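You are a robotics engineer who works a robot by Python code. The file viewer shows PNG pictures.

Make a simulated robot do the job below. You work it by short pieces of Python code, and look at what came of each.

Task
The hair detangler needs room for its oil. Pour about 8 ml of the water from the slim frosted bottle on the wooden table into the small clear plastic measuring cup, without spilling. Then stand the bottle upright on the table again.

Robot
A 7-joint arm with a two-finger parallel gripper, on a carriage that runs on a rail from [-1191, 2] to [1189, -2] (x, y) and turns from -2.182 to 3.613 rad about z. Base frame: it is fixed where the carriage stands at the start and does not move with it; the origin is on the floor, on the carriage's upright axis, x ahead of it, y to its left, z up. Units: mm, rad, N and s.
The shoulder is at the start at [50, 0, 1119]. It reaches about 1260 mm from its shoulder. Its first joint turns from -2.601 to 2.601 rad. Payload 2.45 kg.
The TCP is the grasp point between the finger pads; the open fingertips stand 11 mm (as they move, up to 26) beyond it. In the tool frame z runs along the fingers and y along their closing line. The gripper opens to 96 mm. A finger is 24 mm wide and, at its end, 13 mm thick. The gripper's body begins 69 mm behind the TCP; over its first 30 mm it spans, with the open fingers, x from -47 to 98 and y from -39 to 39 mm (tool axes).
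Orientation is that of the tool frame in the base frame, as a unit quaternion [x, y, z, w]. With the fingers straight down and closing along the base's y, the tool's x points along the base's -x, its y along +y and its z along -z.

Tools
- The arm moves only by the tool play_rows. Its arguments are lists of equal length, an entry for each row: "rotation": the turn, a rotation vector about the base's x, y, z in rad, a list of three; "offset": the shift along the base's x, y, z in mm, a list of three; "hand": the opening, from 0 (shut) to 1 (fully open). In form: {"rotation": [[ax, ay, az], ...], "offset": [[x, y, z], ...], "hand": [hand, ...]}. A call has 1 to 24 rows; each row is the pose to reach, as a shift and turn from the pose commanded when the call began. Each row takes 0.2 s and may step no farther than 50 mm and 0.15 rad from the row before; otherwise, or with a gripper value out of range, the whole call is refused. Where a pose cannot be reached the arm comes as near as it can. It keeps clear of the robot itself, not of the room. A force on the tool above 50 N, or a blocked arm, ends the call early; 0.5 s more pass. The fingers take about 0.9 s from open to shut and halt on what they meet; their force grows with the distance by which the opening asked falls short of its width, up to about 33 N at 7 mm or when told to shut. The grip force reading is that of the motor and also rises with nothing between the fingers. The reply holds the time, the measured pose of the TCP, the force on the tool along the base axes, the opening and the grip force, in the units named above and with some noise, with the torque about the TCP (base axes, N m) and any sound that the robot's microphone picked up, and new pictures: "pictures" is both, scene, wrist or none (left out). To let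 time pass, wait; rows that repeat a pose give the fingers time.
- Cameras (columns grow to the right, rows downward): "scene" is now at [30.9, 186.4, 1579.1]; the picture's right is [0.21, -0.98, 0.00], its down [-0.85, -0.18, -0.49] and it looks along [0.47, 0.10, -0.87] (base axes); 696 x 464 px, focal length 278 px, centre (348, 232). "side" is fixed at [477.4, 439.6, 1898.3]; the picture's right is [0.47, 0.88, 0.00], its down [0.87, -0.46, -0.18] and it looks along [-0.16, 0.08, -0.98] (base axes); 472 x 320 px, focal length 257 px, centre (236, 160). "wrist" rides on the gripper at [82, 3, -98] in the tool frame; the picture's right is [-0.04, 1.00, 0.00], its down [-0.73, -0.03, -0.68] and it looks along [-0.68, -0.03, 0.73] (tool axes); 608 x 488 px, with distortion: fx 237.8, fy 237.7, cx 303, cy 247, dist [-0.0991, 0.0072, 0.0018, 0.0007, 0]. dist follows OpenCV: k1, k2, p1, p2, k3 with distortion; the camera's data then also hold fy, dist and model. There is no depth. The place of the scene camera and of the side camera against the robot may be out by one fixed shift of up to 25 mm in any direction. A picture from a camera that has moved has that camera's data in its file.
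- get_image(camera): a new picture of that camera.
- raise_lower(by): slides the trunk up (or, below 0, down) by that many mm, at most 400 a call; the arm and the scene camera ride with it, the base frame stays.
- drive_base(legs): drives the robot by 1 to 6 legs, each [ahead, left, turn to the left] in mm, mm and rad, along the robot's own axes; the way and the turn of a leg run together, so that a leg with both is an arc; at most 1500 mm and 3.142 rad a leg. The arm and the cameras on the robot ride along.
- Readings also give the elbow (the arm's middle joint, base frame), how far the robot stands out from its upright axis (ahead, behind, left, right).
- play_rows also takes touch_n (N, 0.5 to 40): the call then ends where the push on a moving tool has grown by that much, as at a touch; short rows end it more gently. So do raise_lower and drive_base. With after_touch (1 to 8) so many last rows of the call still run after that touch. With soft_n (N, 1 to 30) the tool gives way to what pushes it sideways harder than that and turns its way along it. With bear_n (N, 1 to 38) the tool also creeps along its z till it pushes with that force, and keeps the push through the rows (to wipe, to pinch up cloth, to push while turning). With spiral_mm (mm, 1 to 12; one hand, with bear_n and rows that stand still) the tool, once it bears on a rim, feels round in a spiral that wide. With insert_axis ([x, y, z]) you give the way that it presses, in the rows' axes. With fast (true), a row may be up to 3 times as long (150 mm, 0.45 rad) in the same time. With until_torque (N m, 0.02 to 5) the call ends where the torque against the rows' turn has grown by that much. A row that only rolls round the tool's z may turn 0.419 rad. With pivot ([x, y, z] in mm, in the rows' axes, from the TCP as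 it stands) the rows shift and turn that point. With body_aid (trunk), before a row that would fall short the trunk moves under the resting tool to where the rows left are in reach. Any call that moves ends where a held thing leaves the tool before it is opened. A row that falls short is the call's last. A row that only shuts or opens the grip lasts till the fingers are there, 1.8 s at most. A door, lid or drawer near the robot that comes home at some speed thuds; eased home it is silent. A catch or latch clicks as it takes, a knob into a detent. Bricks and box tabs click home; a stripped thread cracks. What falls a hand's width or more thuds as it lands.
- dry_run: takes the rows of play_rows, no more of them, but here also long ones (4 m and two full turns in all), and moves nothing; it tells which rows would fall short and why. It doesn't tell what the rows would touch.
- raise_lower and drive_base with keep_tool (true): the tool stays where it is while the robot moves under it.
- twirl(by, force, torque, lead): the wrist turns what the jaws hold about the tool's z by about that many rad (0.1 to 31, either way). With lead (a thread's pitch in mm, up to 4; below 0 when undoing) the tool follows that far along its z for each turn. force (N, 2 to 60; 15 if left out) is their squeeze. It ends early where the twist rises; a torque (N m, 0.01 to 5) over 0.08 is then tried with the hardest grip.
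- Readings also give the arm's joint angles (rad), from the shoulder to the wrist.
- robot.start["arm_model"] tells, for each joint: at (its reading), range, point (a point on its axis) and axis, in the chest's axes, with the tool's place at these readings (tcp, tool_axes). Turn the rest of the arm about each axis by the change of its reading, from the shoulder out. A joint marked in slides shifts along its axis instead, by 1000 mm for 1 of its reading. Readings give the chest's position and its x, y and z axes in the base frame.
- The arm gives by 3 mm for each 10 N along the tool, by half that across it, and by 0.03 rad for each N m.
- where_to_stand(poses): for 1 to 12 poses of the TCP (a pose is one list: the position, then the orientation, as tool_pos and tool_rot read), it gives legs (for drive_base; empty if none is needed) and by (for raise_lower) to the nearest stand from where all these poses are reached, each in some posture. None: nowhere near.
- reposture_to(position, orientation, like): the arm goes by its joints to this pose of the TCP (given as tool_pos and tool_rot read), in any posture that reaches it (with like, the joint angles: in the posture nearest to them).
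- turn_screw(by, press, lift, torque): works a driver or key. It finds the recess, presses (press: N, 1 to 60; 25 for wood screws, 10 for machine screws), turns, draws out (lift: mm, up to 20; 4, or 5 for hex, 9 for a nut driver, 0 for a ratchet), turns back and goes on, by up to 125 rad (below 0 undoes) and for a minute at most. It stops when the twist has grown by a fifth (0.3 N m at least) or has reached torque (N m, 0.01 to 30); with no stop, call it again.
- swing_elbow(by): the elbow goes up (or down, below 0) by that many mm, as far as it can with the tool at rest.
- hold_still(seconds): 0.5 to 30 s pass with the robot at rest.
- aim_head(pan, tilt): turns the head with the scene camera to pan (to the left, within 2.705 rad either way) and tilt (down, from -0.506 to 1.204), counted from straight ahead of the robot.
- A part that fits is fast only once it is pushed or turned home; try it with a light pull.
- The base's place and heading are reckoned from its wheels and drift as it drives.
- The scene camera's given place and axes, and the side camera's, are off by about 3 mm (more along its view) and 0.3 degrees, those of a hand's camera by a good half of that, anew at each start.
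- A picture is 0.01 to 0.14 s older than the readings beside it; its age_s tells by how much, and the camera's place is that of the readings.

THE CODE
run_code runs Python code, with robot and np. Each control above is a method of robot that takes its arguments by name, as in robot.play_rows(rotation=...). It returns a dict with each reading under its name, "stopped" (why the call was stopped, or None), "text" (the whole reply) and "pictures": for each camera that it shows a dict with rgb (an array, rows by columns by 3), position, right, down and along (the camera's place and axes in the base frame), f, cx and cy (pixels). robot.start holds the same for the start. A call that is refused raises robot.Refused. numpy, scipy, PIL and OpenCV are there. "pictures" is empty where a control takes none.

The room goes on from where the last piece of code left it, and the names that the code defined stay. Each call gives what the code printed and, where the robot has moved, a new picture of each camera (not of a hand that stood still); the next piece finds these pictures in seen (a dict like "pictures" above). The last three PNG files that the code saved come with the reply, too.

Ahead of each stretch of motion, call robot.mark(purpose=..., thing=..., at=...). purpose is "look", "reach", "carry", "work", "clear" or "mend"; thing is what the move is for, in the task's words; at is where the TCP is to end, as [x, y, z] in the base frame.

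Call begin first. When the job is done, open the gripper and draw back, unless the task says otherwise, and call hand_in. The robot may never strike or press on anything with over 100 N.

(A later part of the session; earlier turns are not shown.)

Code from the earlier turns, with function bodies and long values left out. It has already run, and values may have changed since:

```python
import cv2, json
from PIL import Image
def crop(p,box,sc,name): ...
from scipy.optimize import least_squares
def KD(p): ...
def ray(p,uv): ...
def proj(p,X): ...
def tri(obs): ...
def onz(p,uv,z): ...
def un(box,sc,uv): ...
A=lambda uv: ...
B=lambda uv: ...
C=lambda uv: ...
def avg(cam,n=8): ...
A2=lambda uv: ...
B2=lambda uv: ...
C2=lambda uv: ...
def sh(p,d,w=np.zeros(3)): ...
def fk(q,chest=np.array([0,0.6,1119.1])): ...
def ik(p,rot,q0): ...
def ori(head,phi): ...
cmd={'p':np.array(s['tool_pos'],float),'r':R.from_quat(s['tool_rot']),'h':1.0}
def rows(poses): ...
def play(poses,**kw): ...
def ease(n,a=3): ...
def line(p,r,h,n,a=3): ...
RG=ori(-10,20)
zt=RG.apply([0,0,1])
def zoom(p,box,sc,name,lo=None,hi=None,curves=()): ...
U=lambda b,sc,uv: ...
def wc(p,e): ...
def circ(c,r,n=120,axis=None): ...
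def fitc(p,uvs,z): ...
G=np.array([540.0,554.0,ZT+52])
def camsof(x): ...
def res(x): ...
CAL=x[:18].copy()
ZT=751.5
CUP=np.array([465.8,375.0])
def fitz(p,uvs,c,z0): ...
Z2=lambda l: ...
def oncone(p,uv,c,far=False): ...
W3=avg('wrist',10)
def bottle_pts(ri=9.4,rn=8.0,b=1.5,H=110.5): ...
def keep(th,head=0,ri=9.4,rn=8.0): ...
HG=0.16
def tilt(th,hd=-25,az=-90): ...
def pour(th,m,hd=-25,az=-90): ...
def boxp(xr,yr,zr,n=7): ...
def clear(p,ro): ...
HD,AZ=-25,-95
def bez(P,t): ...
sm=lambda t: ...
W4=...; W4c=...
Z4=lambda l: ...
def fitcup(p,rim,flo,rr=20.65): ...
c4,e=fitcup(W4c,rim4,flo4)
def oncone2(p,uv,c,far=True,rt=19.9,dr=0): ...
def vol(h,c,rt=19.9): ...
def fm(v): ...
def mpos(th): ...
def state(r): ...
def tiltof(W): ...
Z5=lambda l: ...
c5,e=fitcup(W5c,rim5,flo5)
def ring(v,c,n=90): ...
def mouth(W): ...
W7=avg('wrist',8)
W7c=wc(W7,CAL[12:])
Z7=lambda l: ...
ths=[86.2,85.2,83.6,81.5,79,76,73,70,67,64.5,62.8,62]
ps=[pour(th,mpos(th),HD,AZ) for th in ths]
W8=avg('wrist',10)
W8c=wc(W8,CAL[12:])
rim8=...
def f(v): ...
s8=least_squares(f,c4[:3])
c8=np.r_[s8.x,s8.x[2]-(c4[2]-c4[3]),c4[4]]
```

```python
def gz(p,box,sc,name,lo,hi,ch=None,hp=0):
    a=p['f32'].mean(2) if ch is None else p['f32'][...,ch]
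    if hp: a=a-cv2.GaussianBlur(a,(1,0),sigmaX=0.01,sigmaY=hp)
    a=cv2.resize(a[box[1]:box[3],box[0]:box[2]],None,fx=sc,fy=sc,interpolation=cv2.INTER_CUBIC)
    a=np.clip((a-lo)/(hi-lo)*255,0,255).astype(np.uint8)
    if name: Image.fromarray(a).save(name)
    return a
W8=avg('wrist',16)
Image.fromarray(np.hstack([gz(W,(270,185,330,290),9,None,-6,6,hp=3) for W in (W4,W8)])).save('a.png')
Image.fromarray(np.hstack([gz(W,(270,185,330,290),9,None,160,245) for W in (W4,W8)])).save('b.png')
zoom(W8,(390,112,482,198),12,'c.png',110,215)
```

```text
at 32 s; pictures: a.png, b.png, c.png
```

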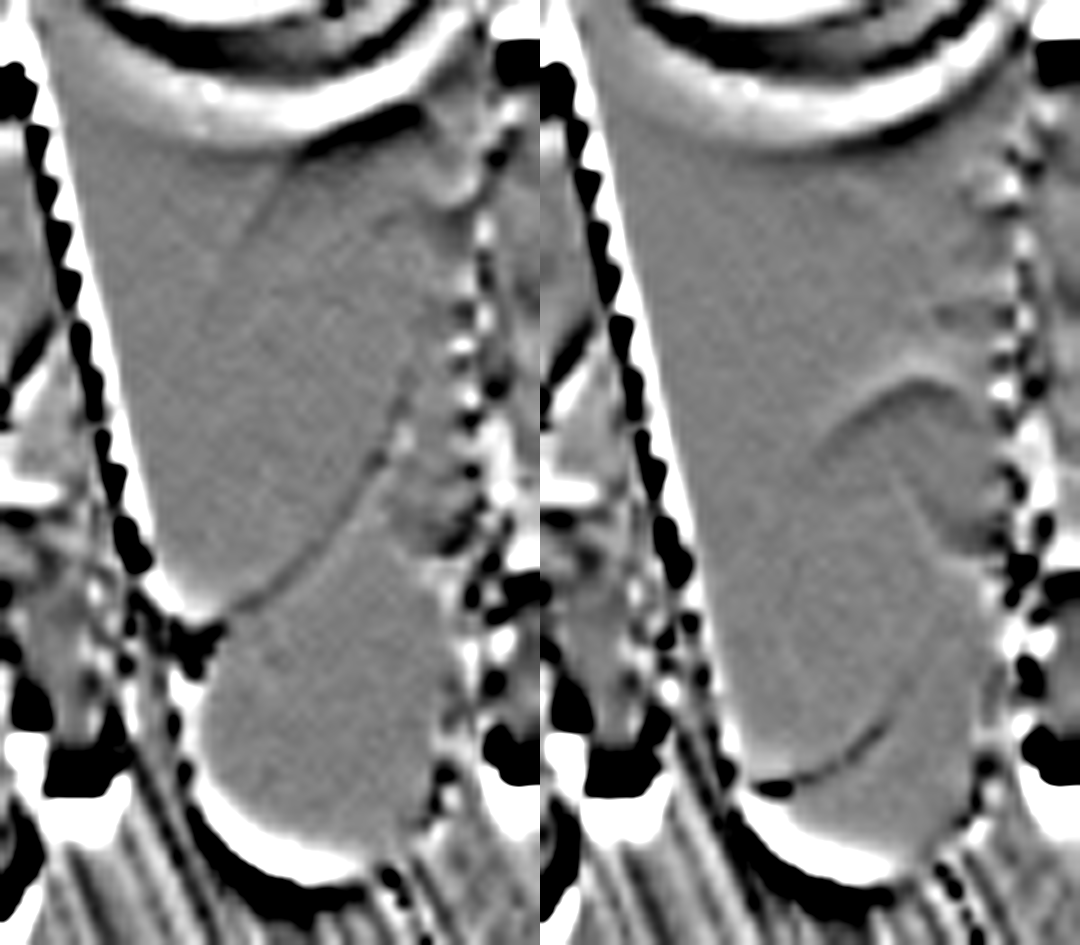

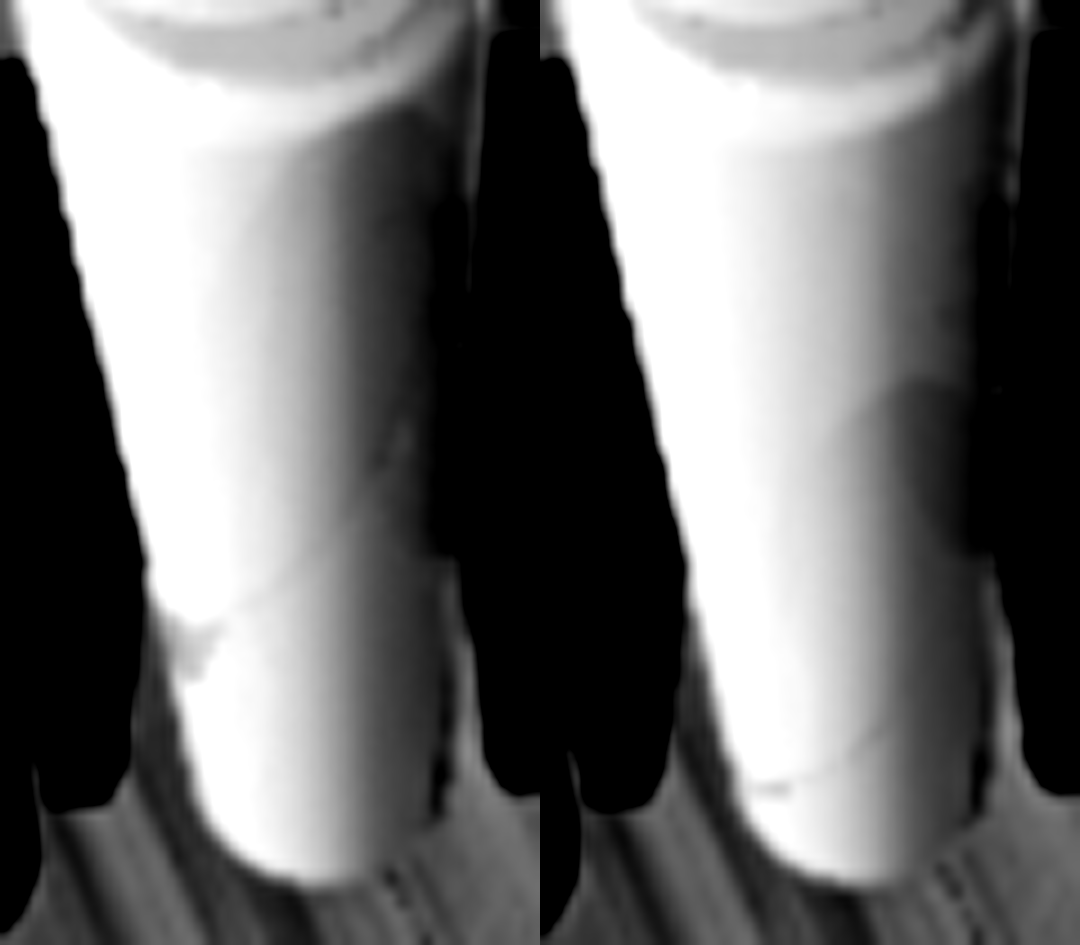

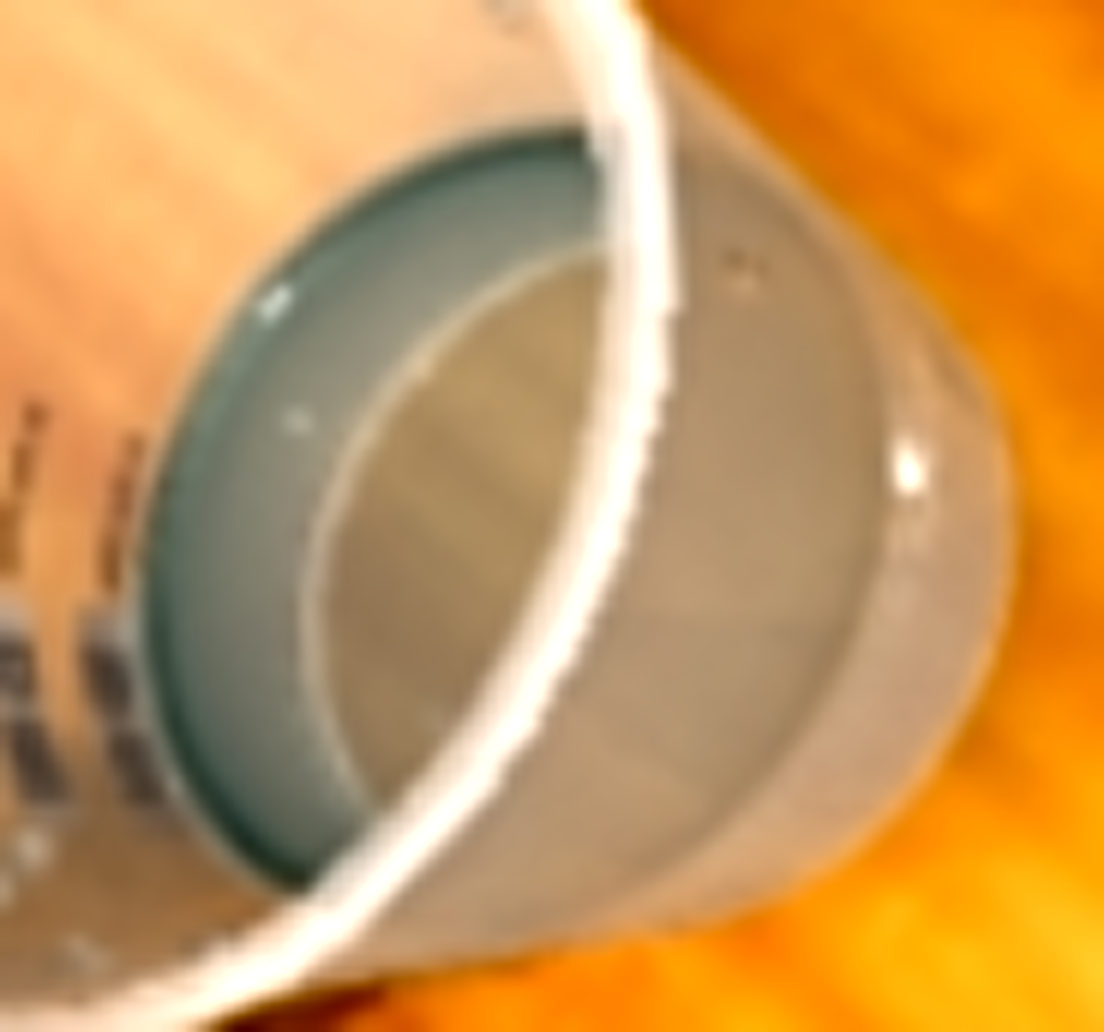

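```python
def camM(W): return np.array([W['right'],W['down'],W['along']])
# bottle axis in the camera frame: mouth (MC) and base from W3
W3c=wc(W3,CAL[12:]); m3=mouth(W3c)
bb3=Z2([(222,895),(245,928),(300,950),(355,935),(388,890)])
b3=fitc(W3c,bb3,m3[2]-110.5); print(m3,b3)
BC=camM(W3c)@(np.r_[b3[0][:2],m3[2]-110.5]-W3c['position'])
def level(W,uvs,r=None):
    m=mouth(W); b=W['position']+camM(W).T@BC; a=(m-b)/np.linalg.norm(m-b)
    def f(v):
        z=(b+a*v[0])[2]
        return [np.linalg.norm(np.cross(onz(W,u,z)-b,a))-(r or v[1]) for u in uvs]
    best=min([least_squares(f,[l,9]) for l in (20,35,50,65)],key=lambda s:s.cost); return best.x,np.abs(best.fun).max()
ZA=lambda l,o=0:[U((270,185),9,(u[0]-o,u[1])) for u in l]
print('before',level(W4c,ZA([(410,105),(340,128),(280,180),(225,275),(200,622),(260,595),(320,540),(375,462),(405,390)])))
print('after',level(W8c,ZA([(920,378),(960,392),(870,402),(822,455),(770,786),(830,772),(880,732),(915,680)],540)))
ZC=lambda l:[U((390,112),12,u) for u in l]
dark=ZC([(570,140),(460,158),(360,208),(215,385),(168,500),(155,620),(180,750),(235,840),(290,878),(780,205),(850,300),(880,420),(872,550),(825,680),(755,785),(670,860)])
edge=ZC([(570,122),(455,142),(345,195),(255,280),(195,375),(150,495),(135,620),(160,755),(220,850)])
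def fz(p,uvs,c):
    so=least_squares(lambda v:[np.linalg.norm(onz(p,u,v[0])[:2]-c[:2])-v[1] for u in uvs],[c[3]+12,15]); return so.x-[c[3],0],np.abs(so.fun).max()
print('dark',fz(W8c,dark,c8),'edge',fz(W8c,edge,c8))
for h in (11,12,13,14,15): print(h,vol(h,c4),fitc(W8c,dark,c8[3]+h))
out8=ZC([(940,320),(995,410),(1015,520),(1000,630),(950,745),(870,845),(770,905)])
out4=Z4([(975,440),(1022,500),(1040,590),(1020,680),(965,768),(895,830),(830,857)])
print(fitc(W8c,out8,c8[3]-1),fitc(W4c,out4,c4[3]-1))
```

```text
[540.606 553.66  861.195] (array([541.434, 553.418,  10.724]), np.float64(0.043567467127738624))
before (array([60.568,  9.293]), np.float64(0.8641154011198697))
after (array([199.307,  64.581]), np.float64(7.105427357601002e-14))
dark (array([14.005, 14.982]), np.float64(0.32903670960372366)) edge (array([14.679, 15.537]), np.float64(0.249578472743055))
11 7.314833873216326 (array([466.52 , 373.808,  15.385]), np.float64(0.18421503167986408))
12 8.061341836076622 (array([465.949, 373.589,  15.248]), np.float64(0.18256907820587287))
13 8.822013798160652 (array([465.379, 373.37 ,  15.11 ]), np.float64(0.1809231247410299))
14 9.59698287216254 (array([464.808, 373.151,  14.973]), np.float64(0.179277171269419))
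15 10.386382170776415 (array([464.237, 372.932,  14.835]), np.float64(0.1776312177791528))
(array([465.717, 373.712,  14.73 ]), np.float64(0.14457961377856599)) (array([465.34 , 373.762,  14.808]), np.float64(0.15948794046041037))
at 32 s; pictures: none, as the robot has not moved
```

```python
bef=ZA([(410,105),(340,128),(280,180),(225,275),(200,622),(260,595),(320,540),(375,462),(405,390)])
aft=ZA([(920,378),(960,392),(870,402),(822,455),(770,786),(830,772),(880,732),(915,680)],540)
for r_ in (8.8,9.1,9.4): print(r_,level(W4c,bef,r_),level(W8c,aft,r_))
```

```text
8.8 (array([60.639,  9.   ]), np.float64(1.3765696649134274)) (array([32.111,  9.   ]), np.float64(1.4245710800267322))
9.1 (array([60.596,  9.   ]), np.float64(1.0648696377885631)) (array([32.003,  9.   ]), np.float64(1.1007440274112206))
9.4 (array([60.552,  9.   ]), np.float64(0.8100575718680965)) (array([31.894,  9.   ]), np.float64(0.7765758676004726))
at 32 s; pictures: none, as the robot has not moved
```

```python
Ge=G+[0,0,3.0]; p0_=cmd['p'].copy()
ps=[]
for u in ease(22,4):
    t=1-u
    p=bez([Ge,Ge+[0,0,80],p0_+[10,45,60],p0_],t)
    ro=tilt(62*sm((t-0.2)/0.8),-10+(HD+10)*sm((t-0.1)/0.8),AZ); ps.append((p,ro,HG))
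print(np.min([clear(p,ro) for p,ro,_ in ps],0))
d=robot.dry_run(**rows(ps))['text']; print(d)
if 'every row' in d:
    robot.mark(purpose='carry',thing='slim frosted bottle',at=[540,554,805])
    r=play(ps)
    if r['stopped'] is None:
        r=play([(Ge-[0,0,0.8*k],RG,HG) for k in range(1,10)],touch_n=2.5)
    W9=avg('wrist',10)
    zoom(W9,(255,125,345,295),6,'a.png',120,255)
```

```text
[22.8 17.2 14.   4.5 21.9 20.3]
every row is in reach
time_s: 36.5
tool_pos: [541.6, 553.2, 809.1]
tool_rot: [0.816, -0.072, 0.571, 0.049]
wrist_force: [0.3, -0.5, -0.9]
ft_torque: [-0.01, 0.0, 0.0]
grip_width: 19.7
grasp_force: 15.5
joint angles: [-1.112, 1.227, 0.103, 0.136, -1.319, -1.199, -1.323]
elbow: [299.8, 505.1, 917.5]
joints allow a turn about the tool's z of: [4.189, -1.571]
trunk travel left (down, up): [-624.0, 86.0]
robot x, y, heading: [-0.9, 1.0, -0.001]
stands out: [1399.0, 1401.0, 638.0, 219.0]
chest position: [-0.0, 0.6, 1119.1]
chest axes: [[1.0, 0.0, 0.0], [0.0, 1.0, 0.0], [0.0, 0.0, 1.0]]
head pan, tilt: [0.213, 1.065]
err [ 1.6 -0.8 -0.4] [0.002 0.    0.   ]
time_s: 38.5
tool_pos: [540.7, 553.4, 806.2]
tool_rot: [0.816, -0.072, 0.571, 0.05]
wrist_force: [-0.2, -1.3, 0.9]
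ft_torque: [0.0, 0.0, 0.0]
grip_width: 19.7
grasp_force: 15.5
joint angles: [-1.112, 1.222, 0.103, 0.136, -1.319, -1.197, -1.319]
elbow: [300.6, 505.9, 912.8]
joints allow a turn about the tool's z of: [4.189, -1.571]
trunk travel left (down, up): [-624.0, 86.0]
robot x, y, heading: [-0.9, 1.0, -0.001]
stands out: [1399.0, 1401.0, 638.0, 218.0]
chest position: [-0.0, 0.6, 1119.1]
chest axes: [[1.0, 0.0, 0.0], [0.0, 1.0, 0.0], [0.0, 0.0, 1.0]]
head pan, tilt: [0.213, 1.065]
stopped in row 8: the force on the tool changed by as much as was asked; the commanded pose now lies on the row's line, as far along as the tool got
err [ 0.7 -0.6  3.9] [ 0.001  0.001 -0.001]
at 38 s; pictures: scene, wrist, side, a.png
```

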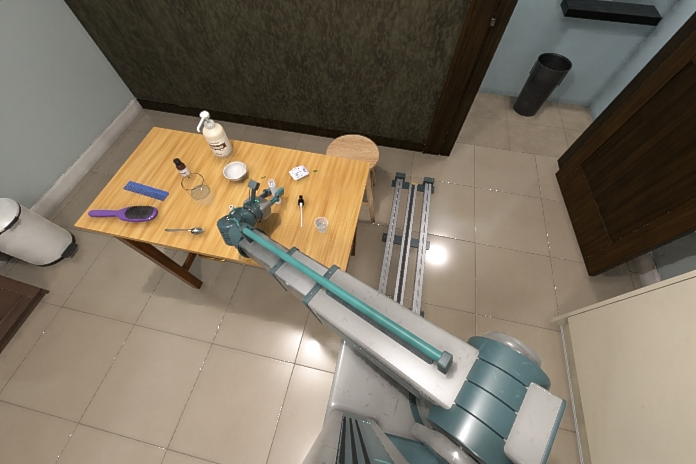

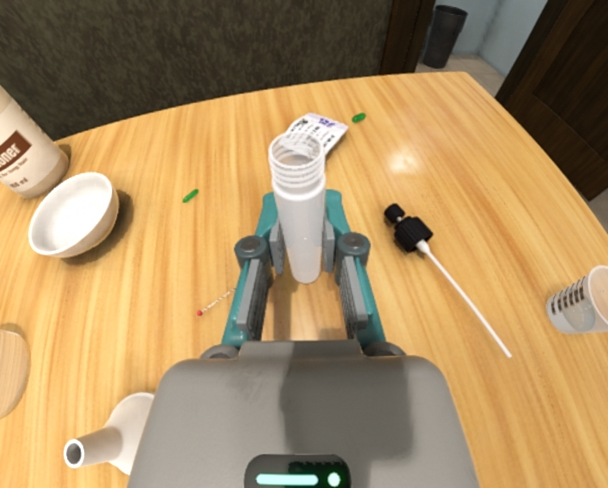

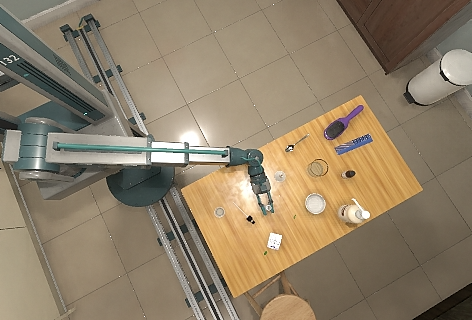

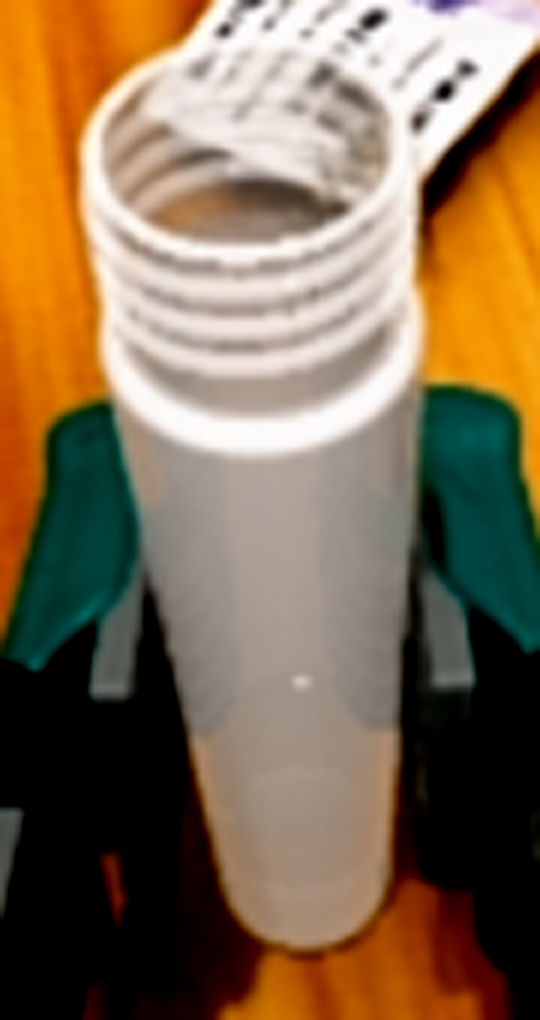

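```python
p0_=cmd['p'].copy(); r0_=cmd['r']; back=p0_-130*zt+[0,0,12]
ps=[(p0_,r0_,h) for h in (0.23,0.32,0.45,0.6)]
ps+=[(p0_+(back-p0_)*t,r0_,0.6+0.4*min(1,0.2+t)) for t in ease(11,4)]
robot.mark(purpose='clear',thing='slim frosted bottle',at=back.tolist())
r=play(ps)
W10=avg('wrist',12)
zoom(W10,(260,80,360,205),8,'a.png',120,255)
zoom(W10,(420,165,540,245),10,'b.png',60,255)
zoom(W10,(0,0,608,488),2,'c.png')
```

```text
time_s: 42.6
tool_pos: [422.3, 575.9, 863.9]
tool_rot: [0.816, -0.072, 0.571, 0.049]
wrist_force: [0.3, 1.3, 0.1]
ft_torque: [0.03, -0.03, -0.03]
grip_width: 95.8
grasp_force: 0.0
joint angles: [-1.297, 1.29, 0.084, 0.115, -1.257, -1.384, -1.337]
elbow: [194.4, 520.6, 965.7]
joints allow a turn about the tool's z of: [4.189, -1.571]
trunk travel left (down, up): [-624.0, 86.0]
robot x, y, heading: [-0.9, 1.0, -0.001]
stands out: [1399.0, 1401.0, 658.0, 219.0]
chest position: [-0.0, 0.6, 1119.1]
chest axes: [[1.0, 0.0, 0.0], [0.0, 1.0, 0.0], [0.0, 0.0, 1.0]]
head pan, tilt: [0.213, 1.065]
err [1.904 1.287 1.237] [ 0.002 -0.     0.001]
at 43 s; pictures: scene, wrist, side, a.png, b.png, c.png
```

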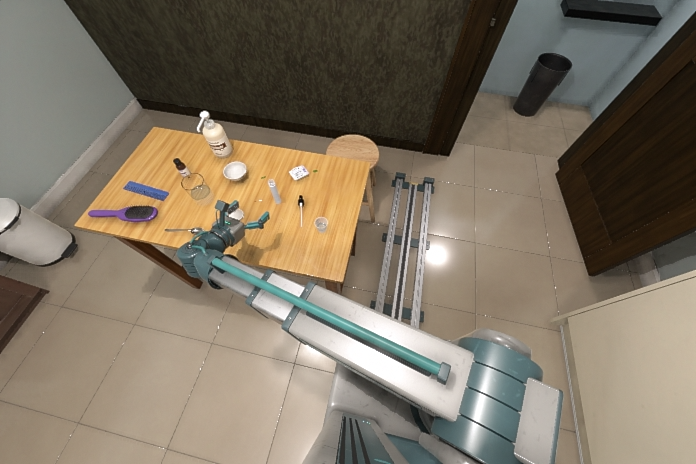

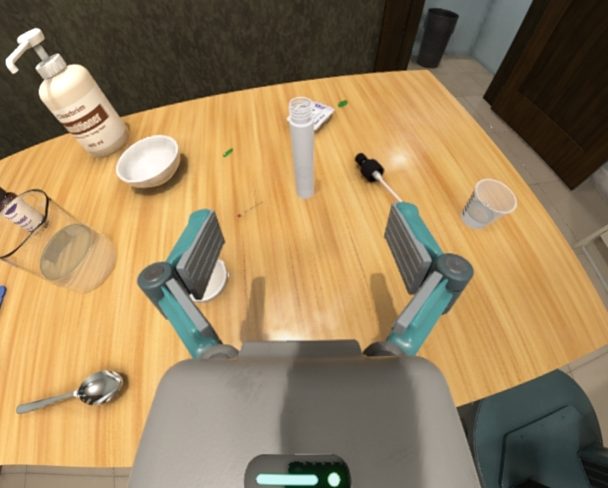

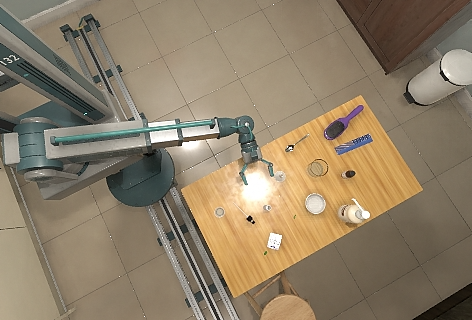

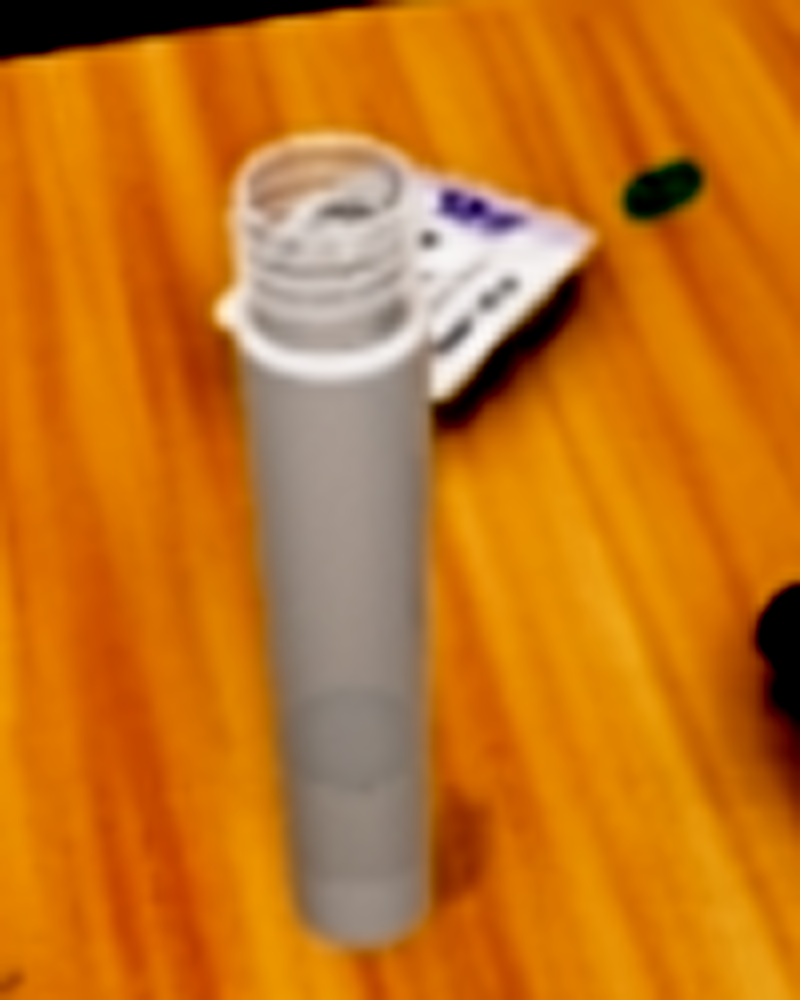

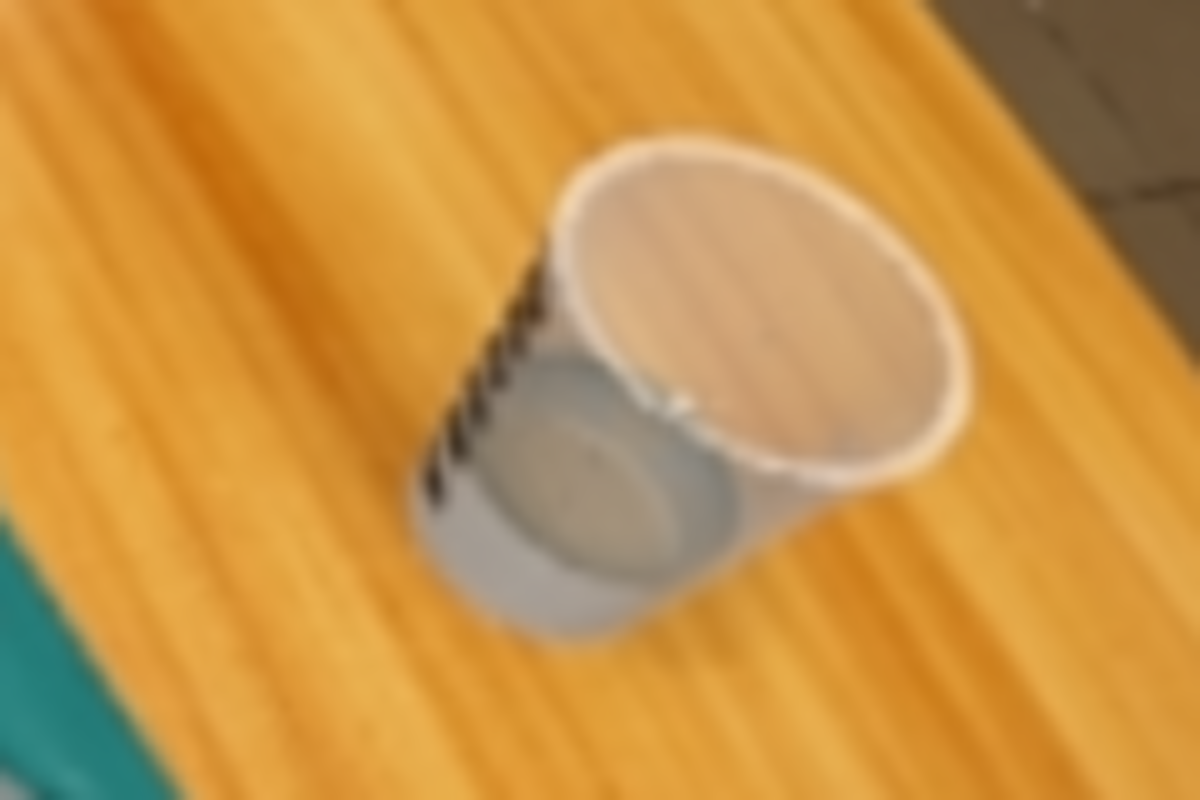

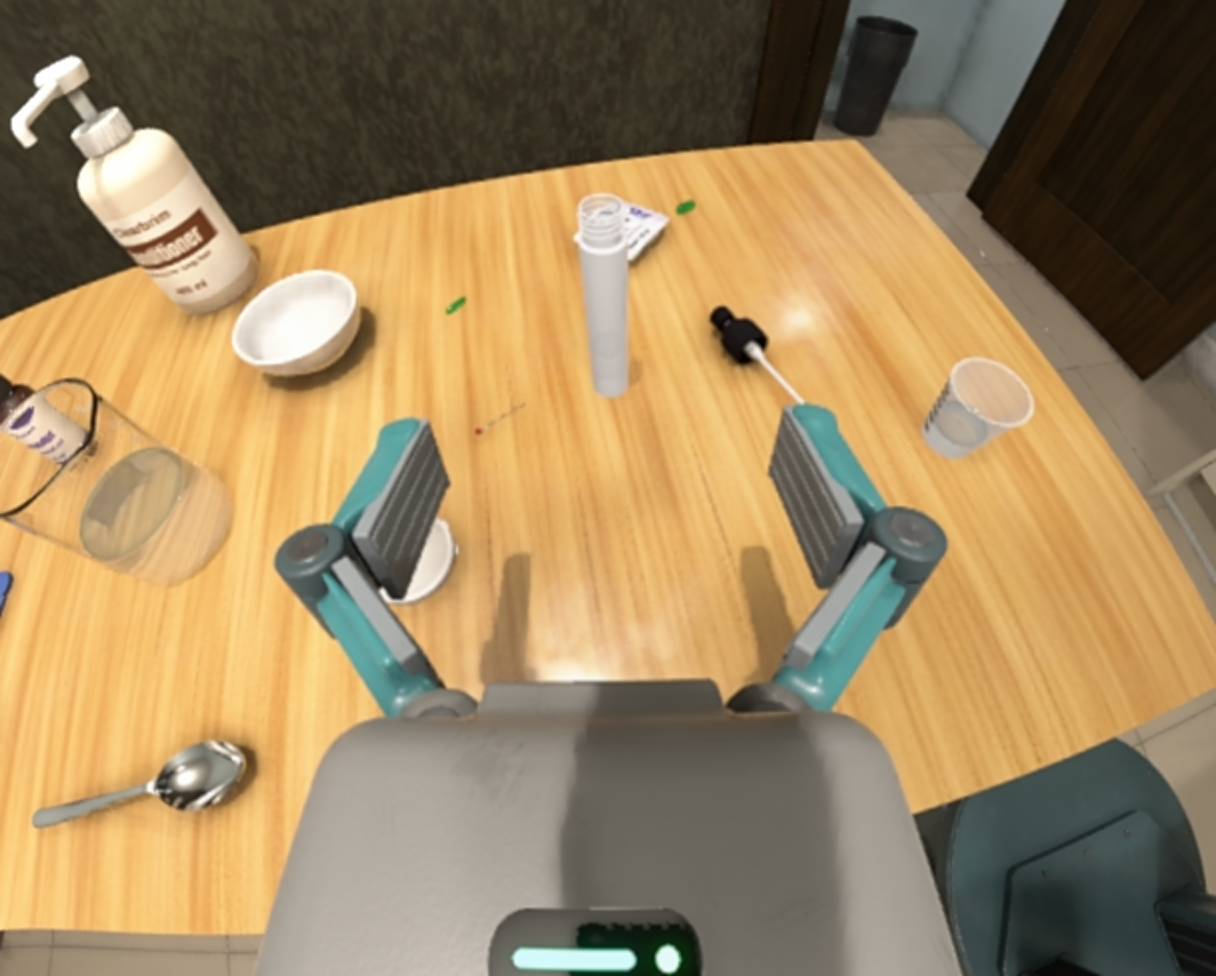

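```python
Wc=wc(W10,CAL[12:])
ZB=lambda l:[U((260,80),8,u) for u in l]; ZD=lambda l:[U((420,165),10,u) for u in l]
def ctr(uvs,z): return fitc(Wc,uvs,z)[0]
bb_=ZB([(295,898),(315,932),(362,948),(410,934),(433,893)]); wl_=ZB([(290,740),(312,700),(355,688),(400,702),(417,738),(398,775),(355,788),(312,777)]); bt_=ZB([(235,198),(265,150),(328,131),(392,150),(418,190)])
b0=ctr(bb_,ZT); print(b0,fitz(Wc,wl_,b0[:2],780),fitz(Wc,bt_,b0[:2],860))
cb=ZD([(408,500),(432,558),(490,615),(570,646),(635,628)]); cr=ZD([(562,245),(598,172),(685,145),(785,168),(875,228),(940,305),(962,380),(930,450),(850,478),(755,455),(660,400),(590,325)])
cw=ZD([(478,440),(500,380),(570,357),(730,480),(735,535),(690,578),(640,584),(570,558),(510,505)])
def f(v): return np.r_[[np.linalg.norm(onz(Wc,u,ZT)[:2]-v[:2])-v[2] for u in cb],[np.linalg.norm(onz(Wc,u,ZT+v[3])[:2]-v[:2])-v[4] for u in cr],[np.linalg.norm(onz(Wc,u,ZT+v[5])[:2]-v[:2])-v[6] for u in cw]]
v=least_squares(f,[*CUP,14.5,42,20.6,13,15]).x; print(v, vol(v[5]-1,c4), vol(42.3-(v[3]-v[5]),c4))
```

```text
[541.28  554.294  10.289] (array([32.239,  8.986]), np.float64(0.8859269856727146)) (array([110.399,   9.265]), np.float64(0.8241259100545975))
[465.49  372.722  14.955  41.487  20.781  13.338  14.861] 8.316554800915274 9.71460512336873
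at 43 s; pictures: none, as the robot has not moved
```

Request:
hand_in()

```text
Handed in.
```

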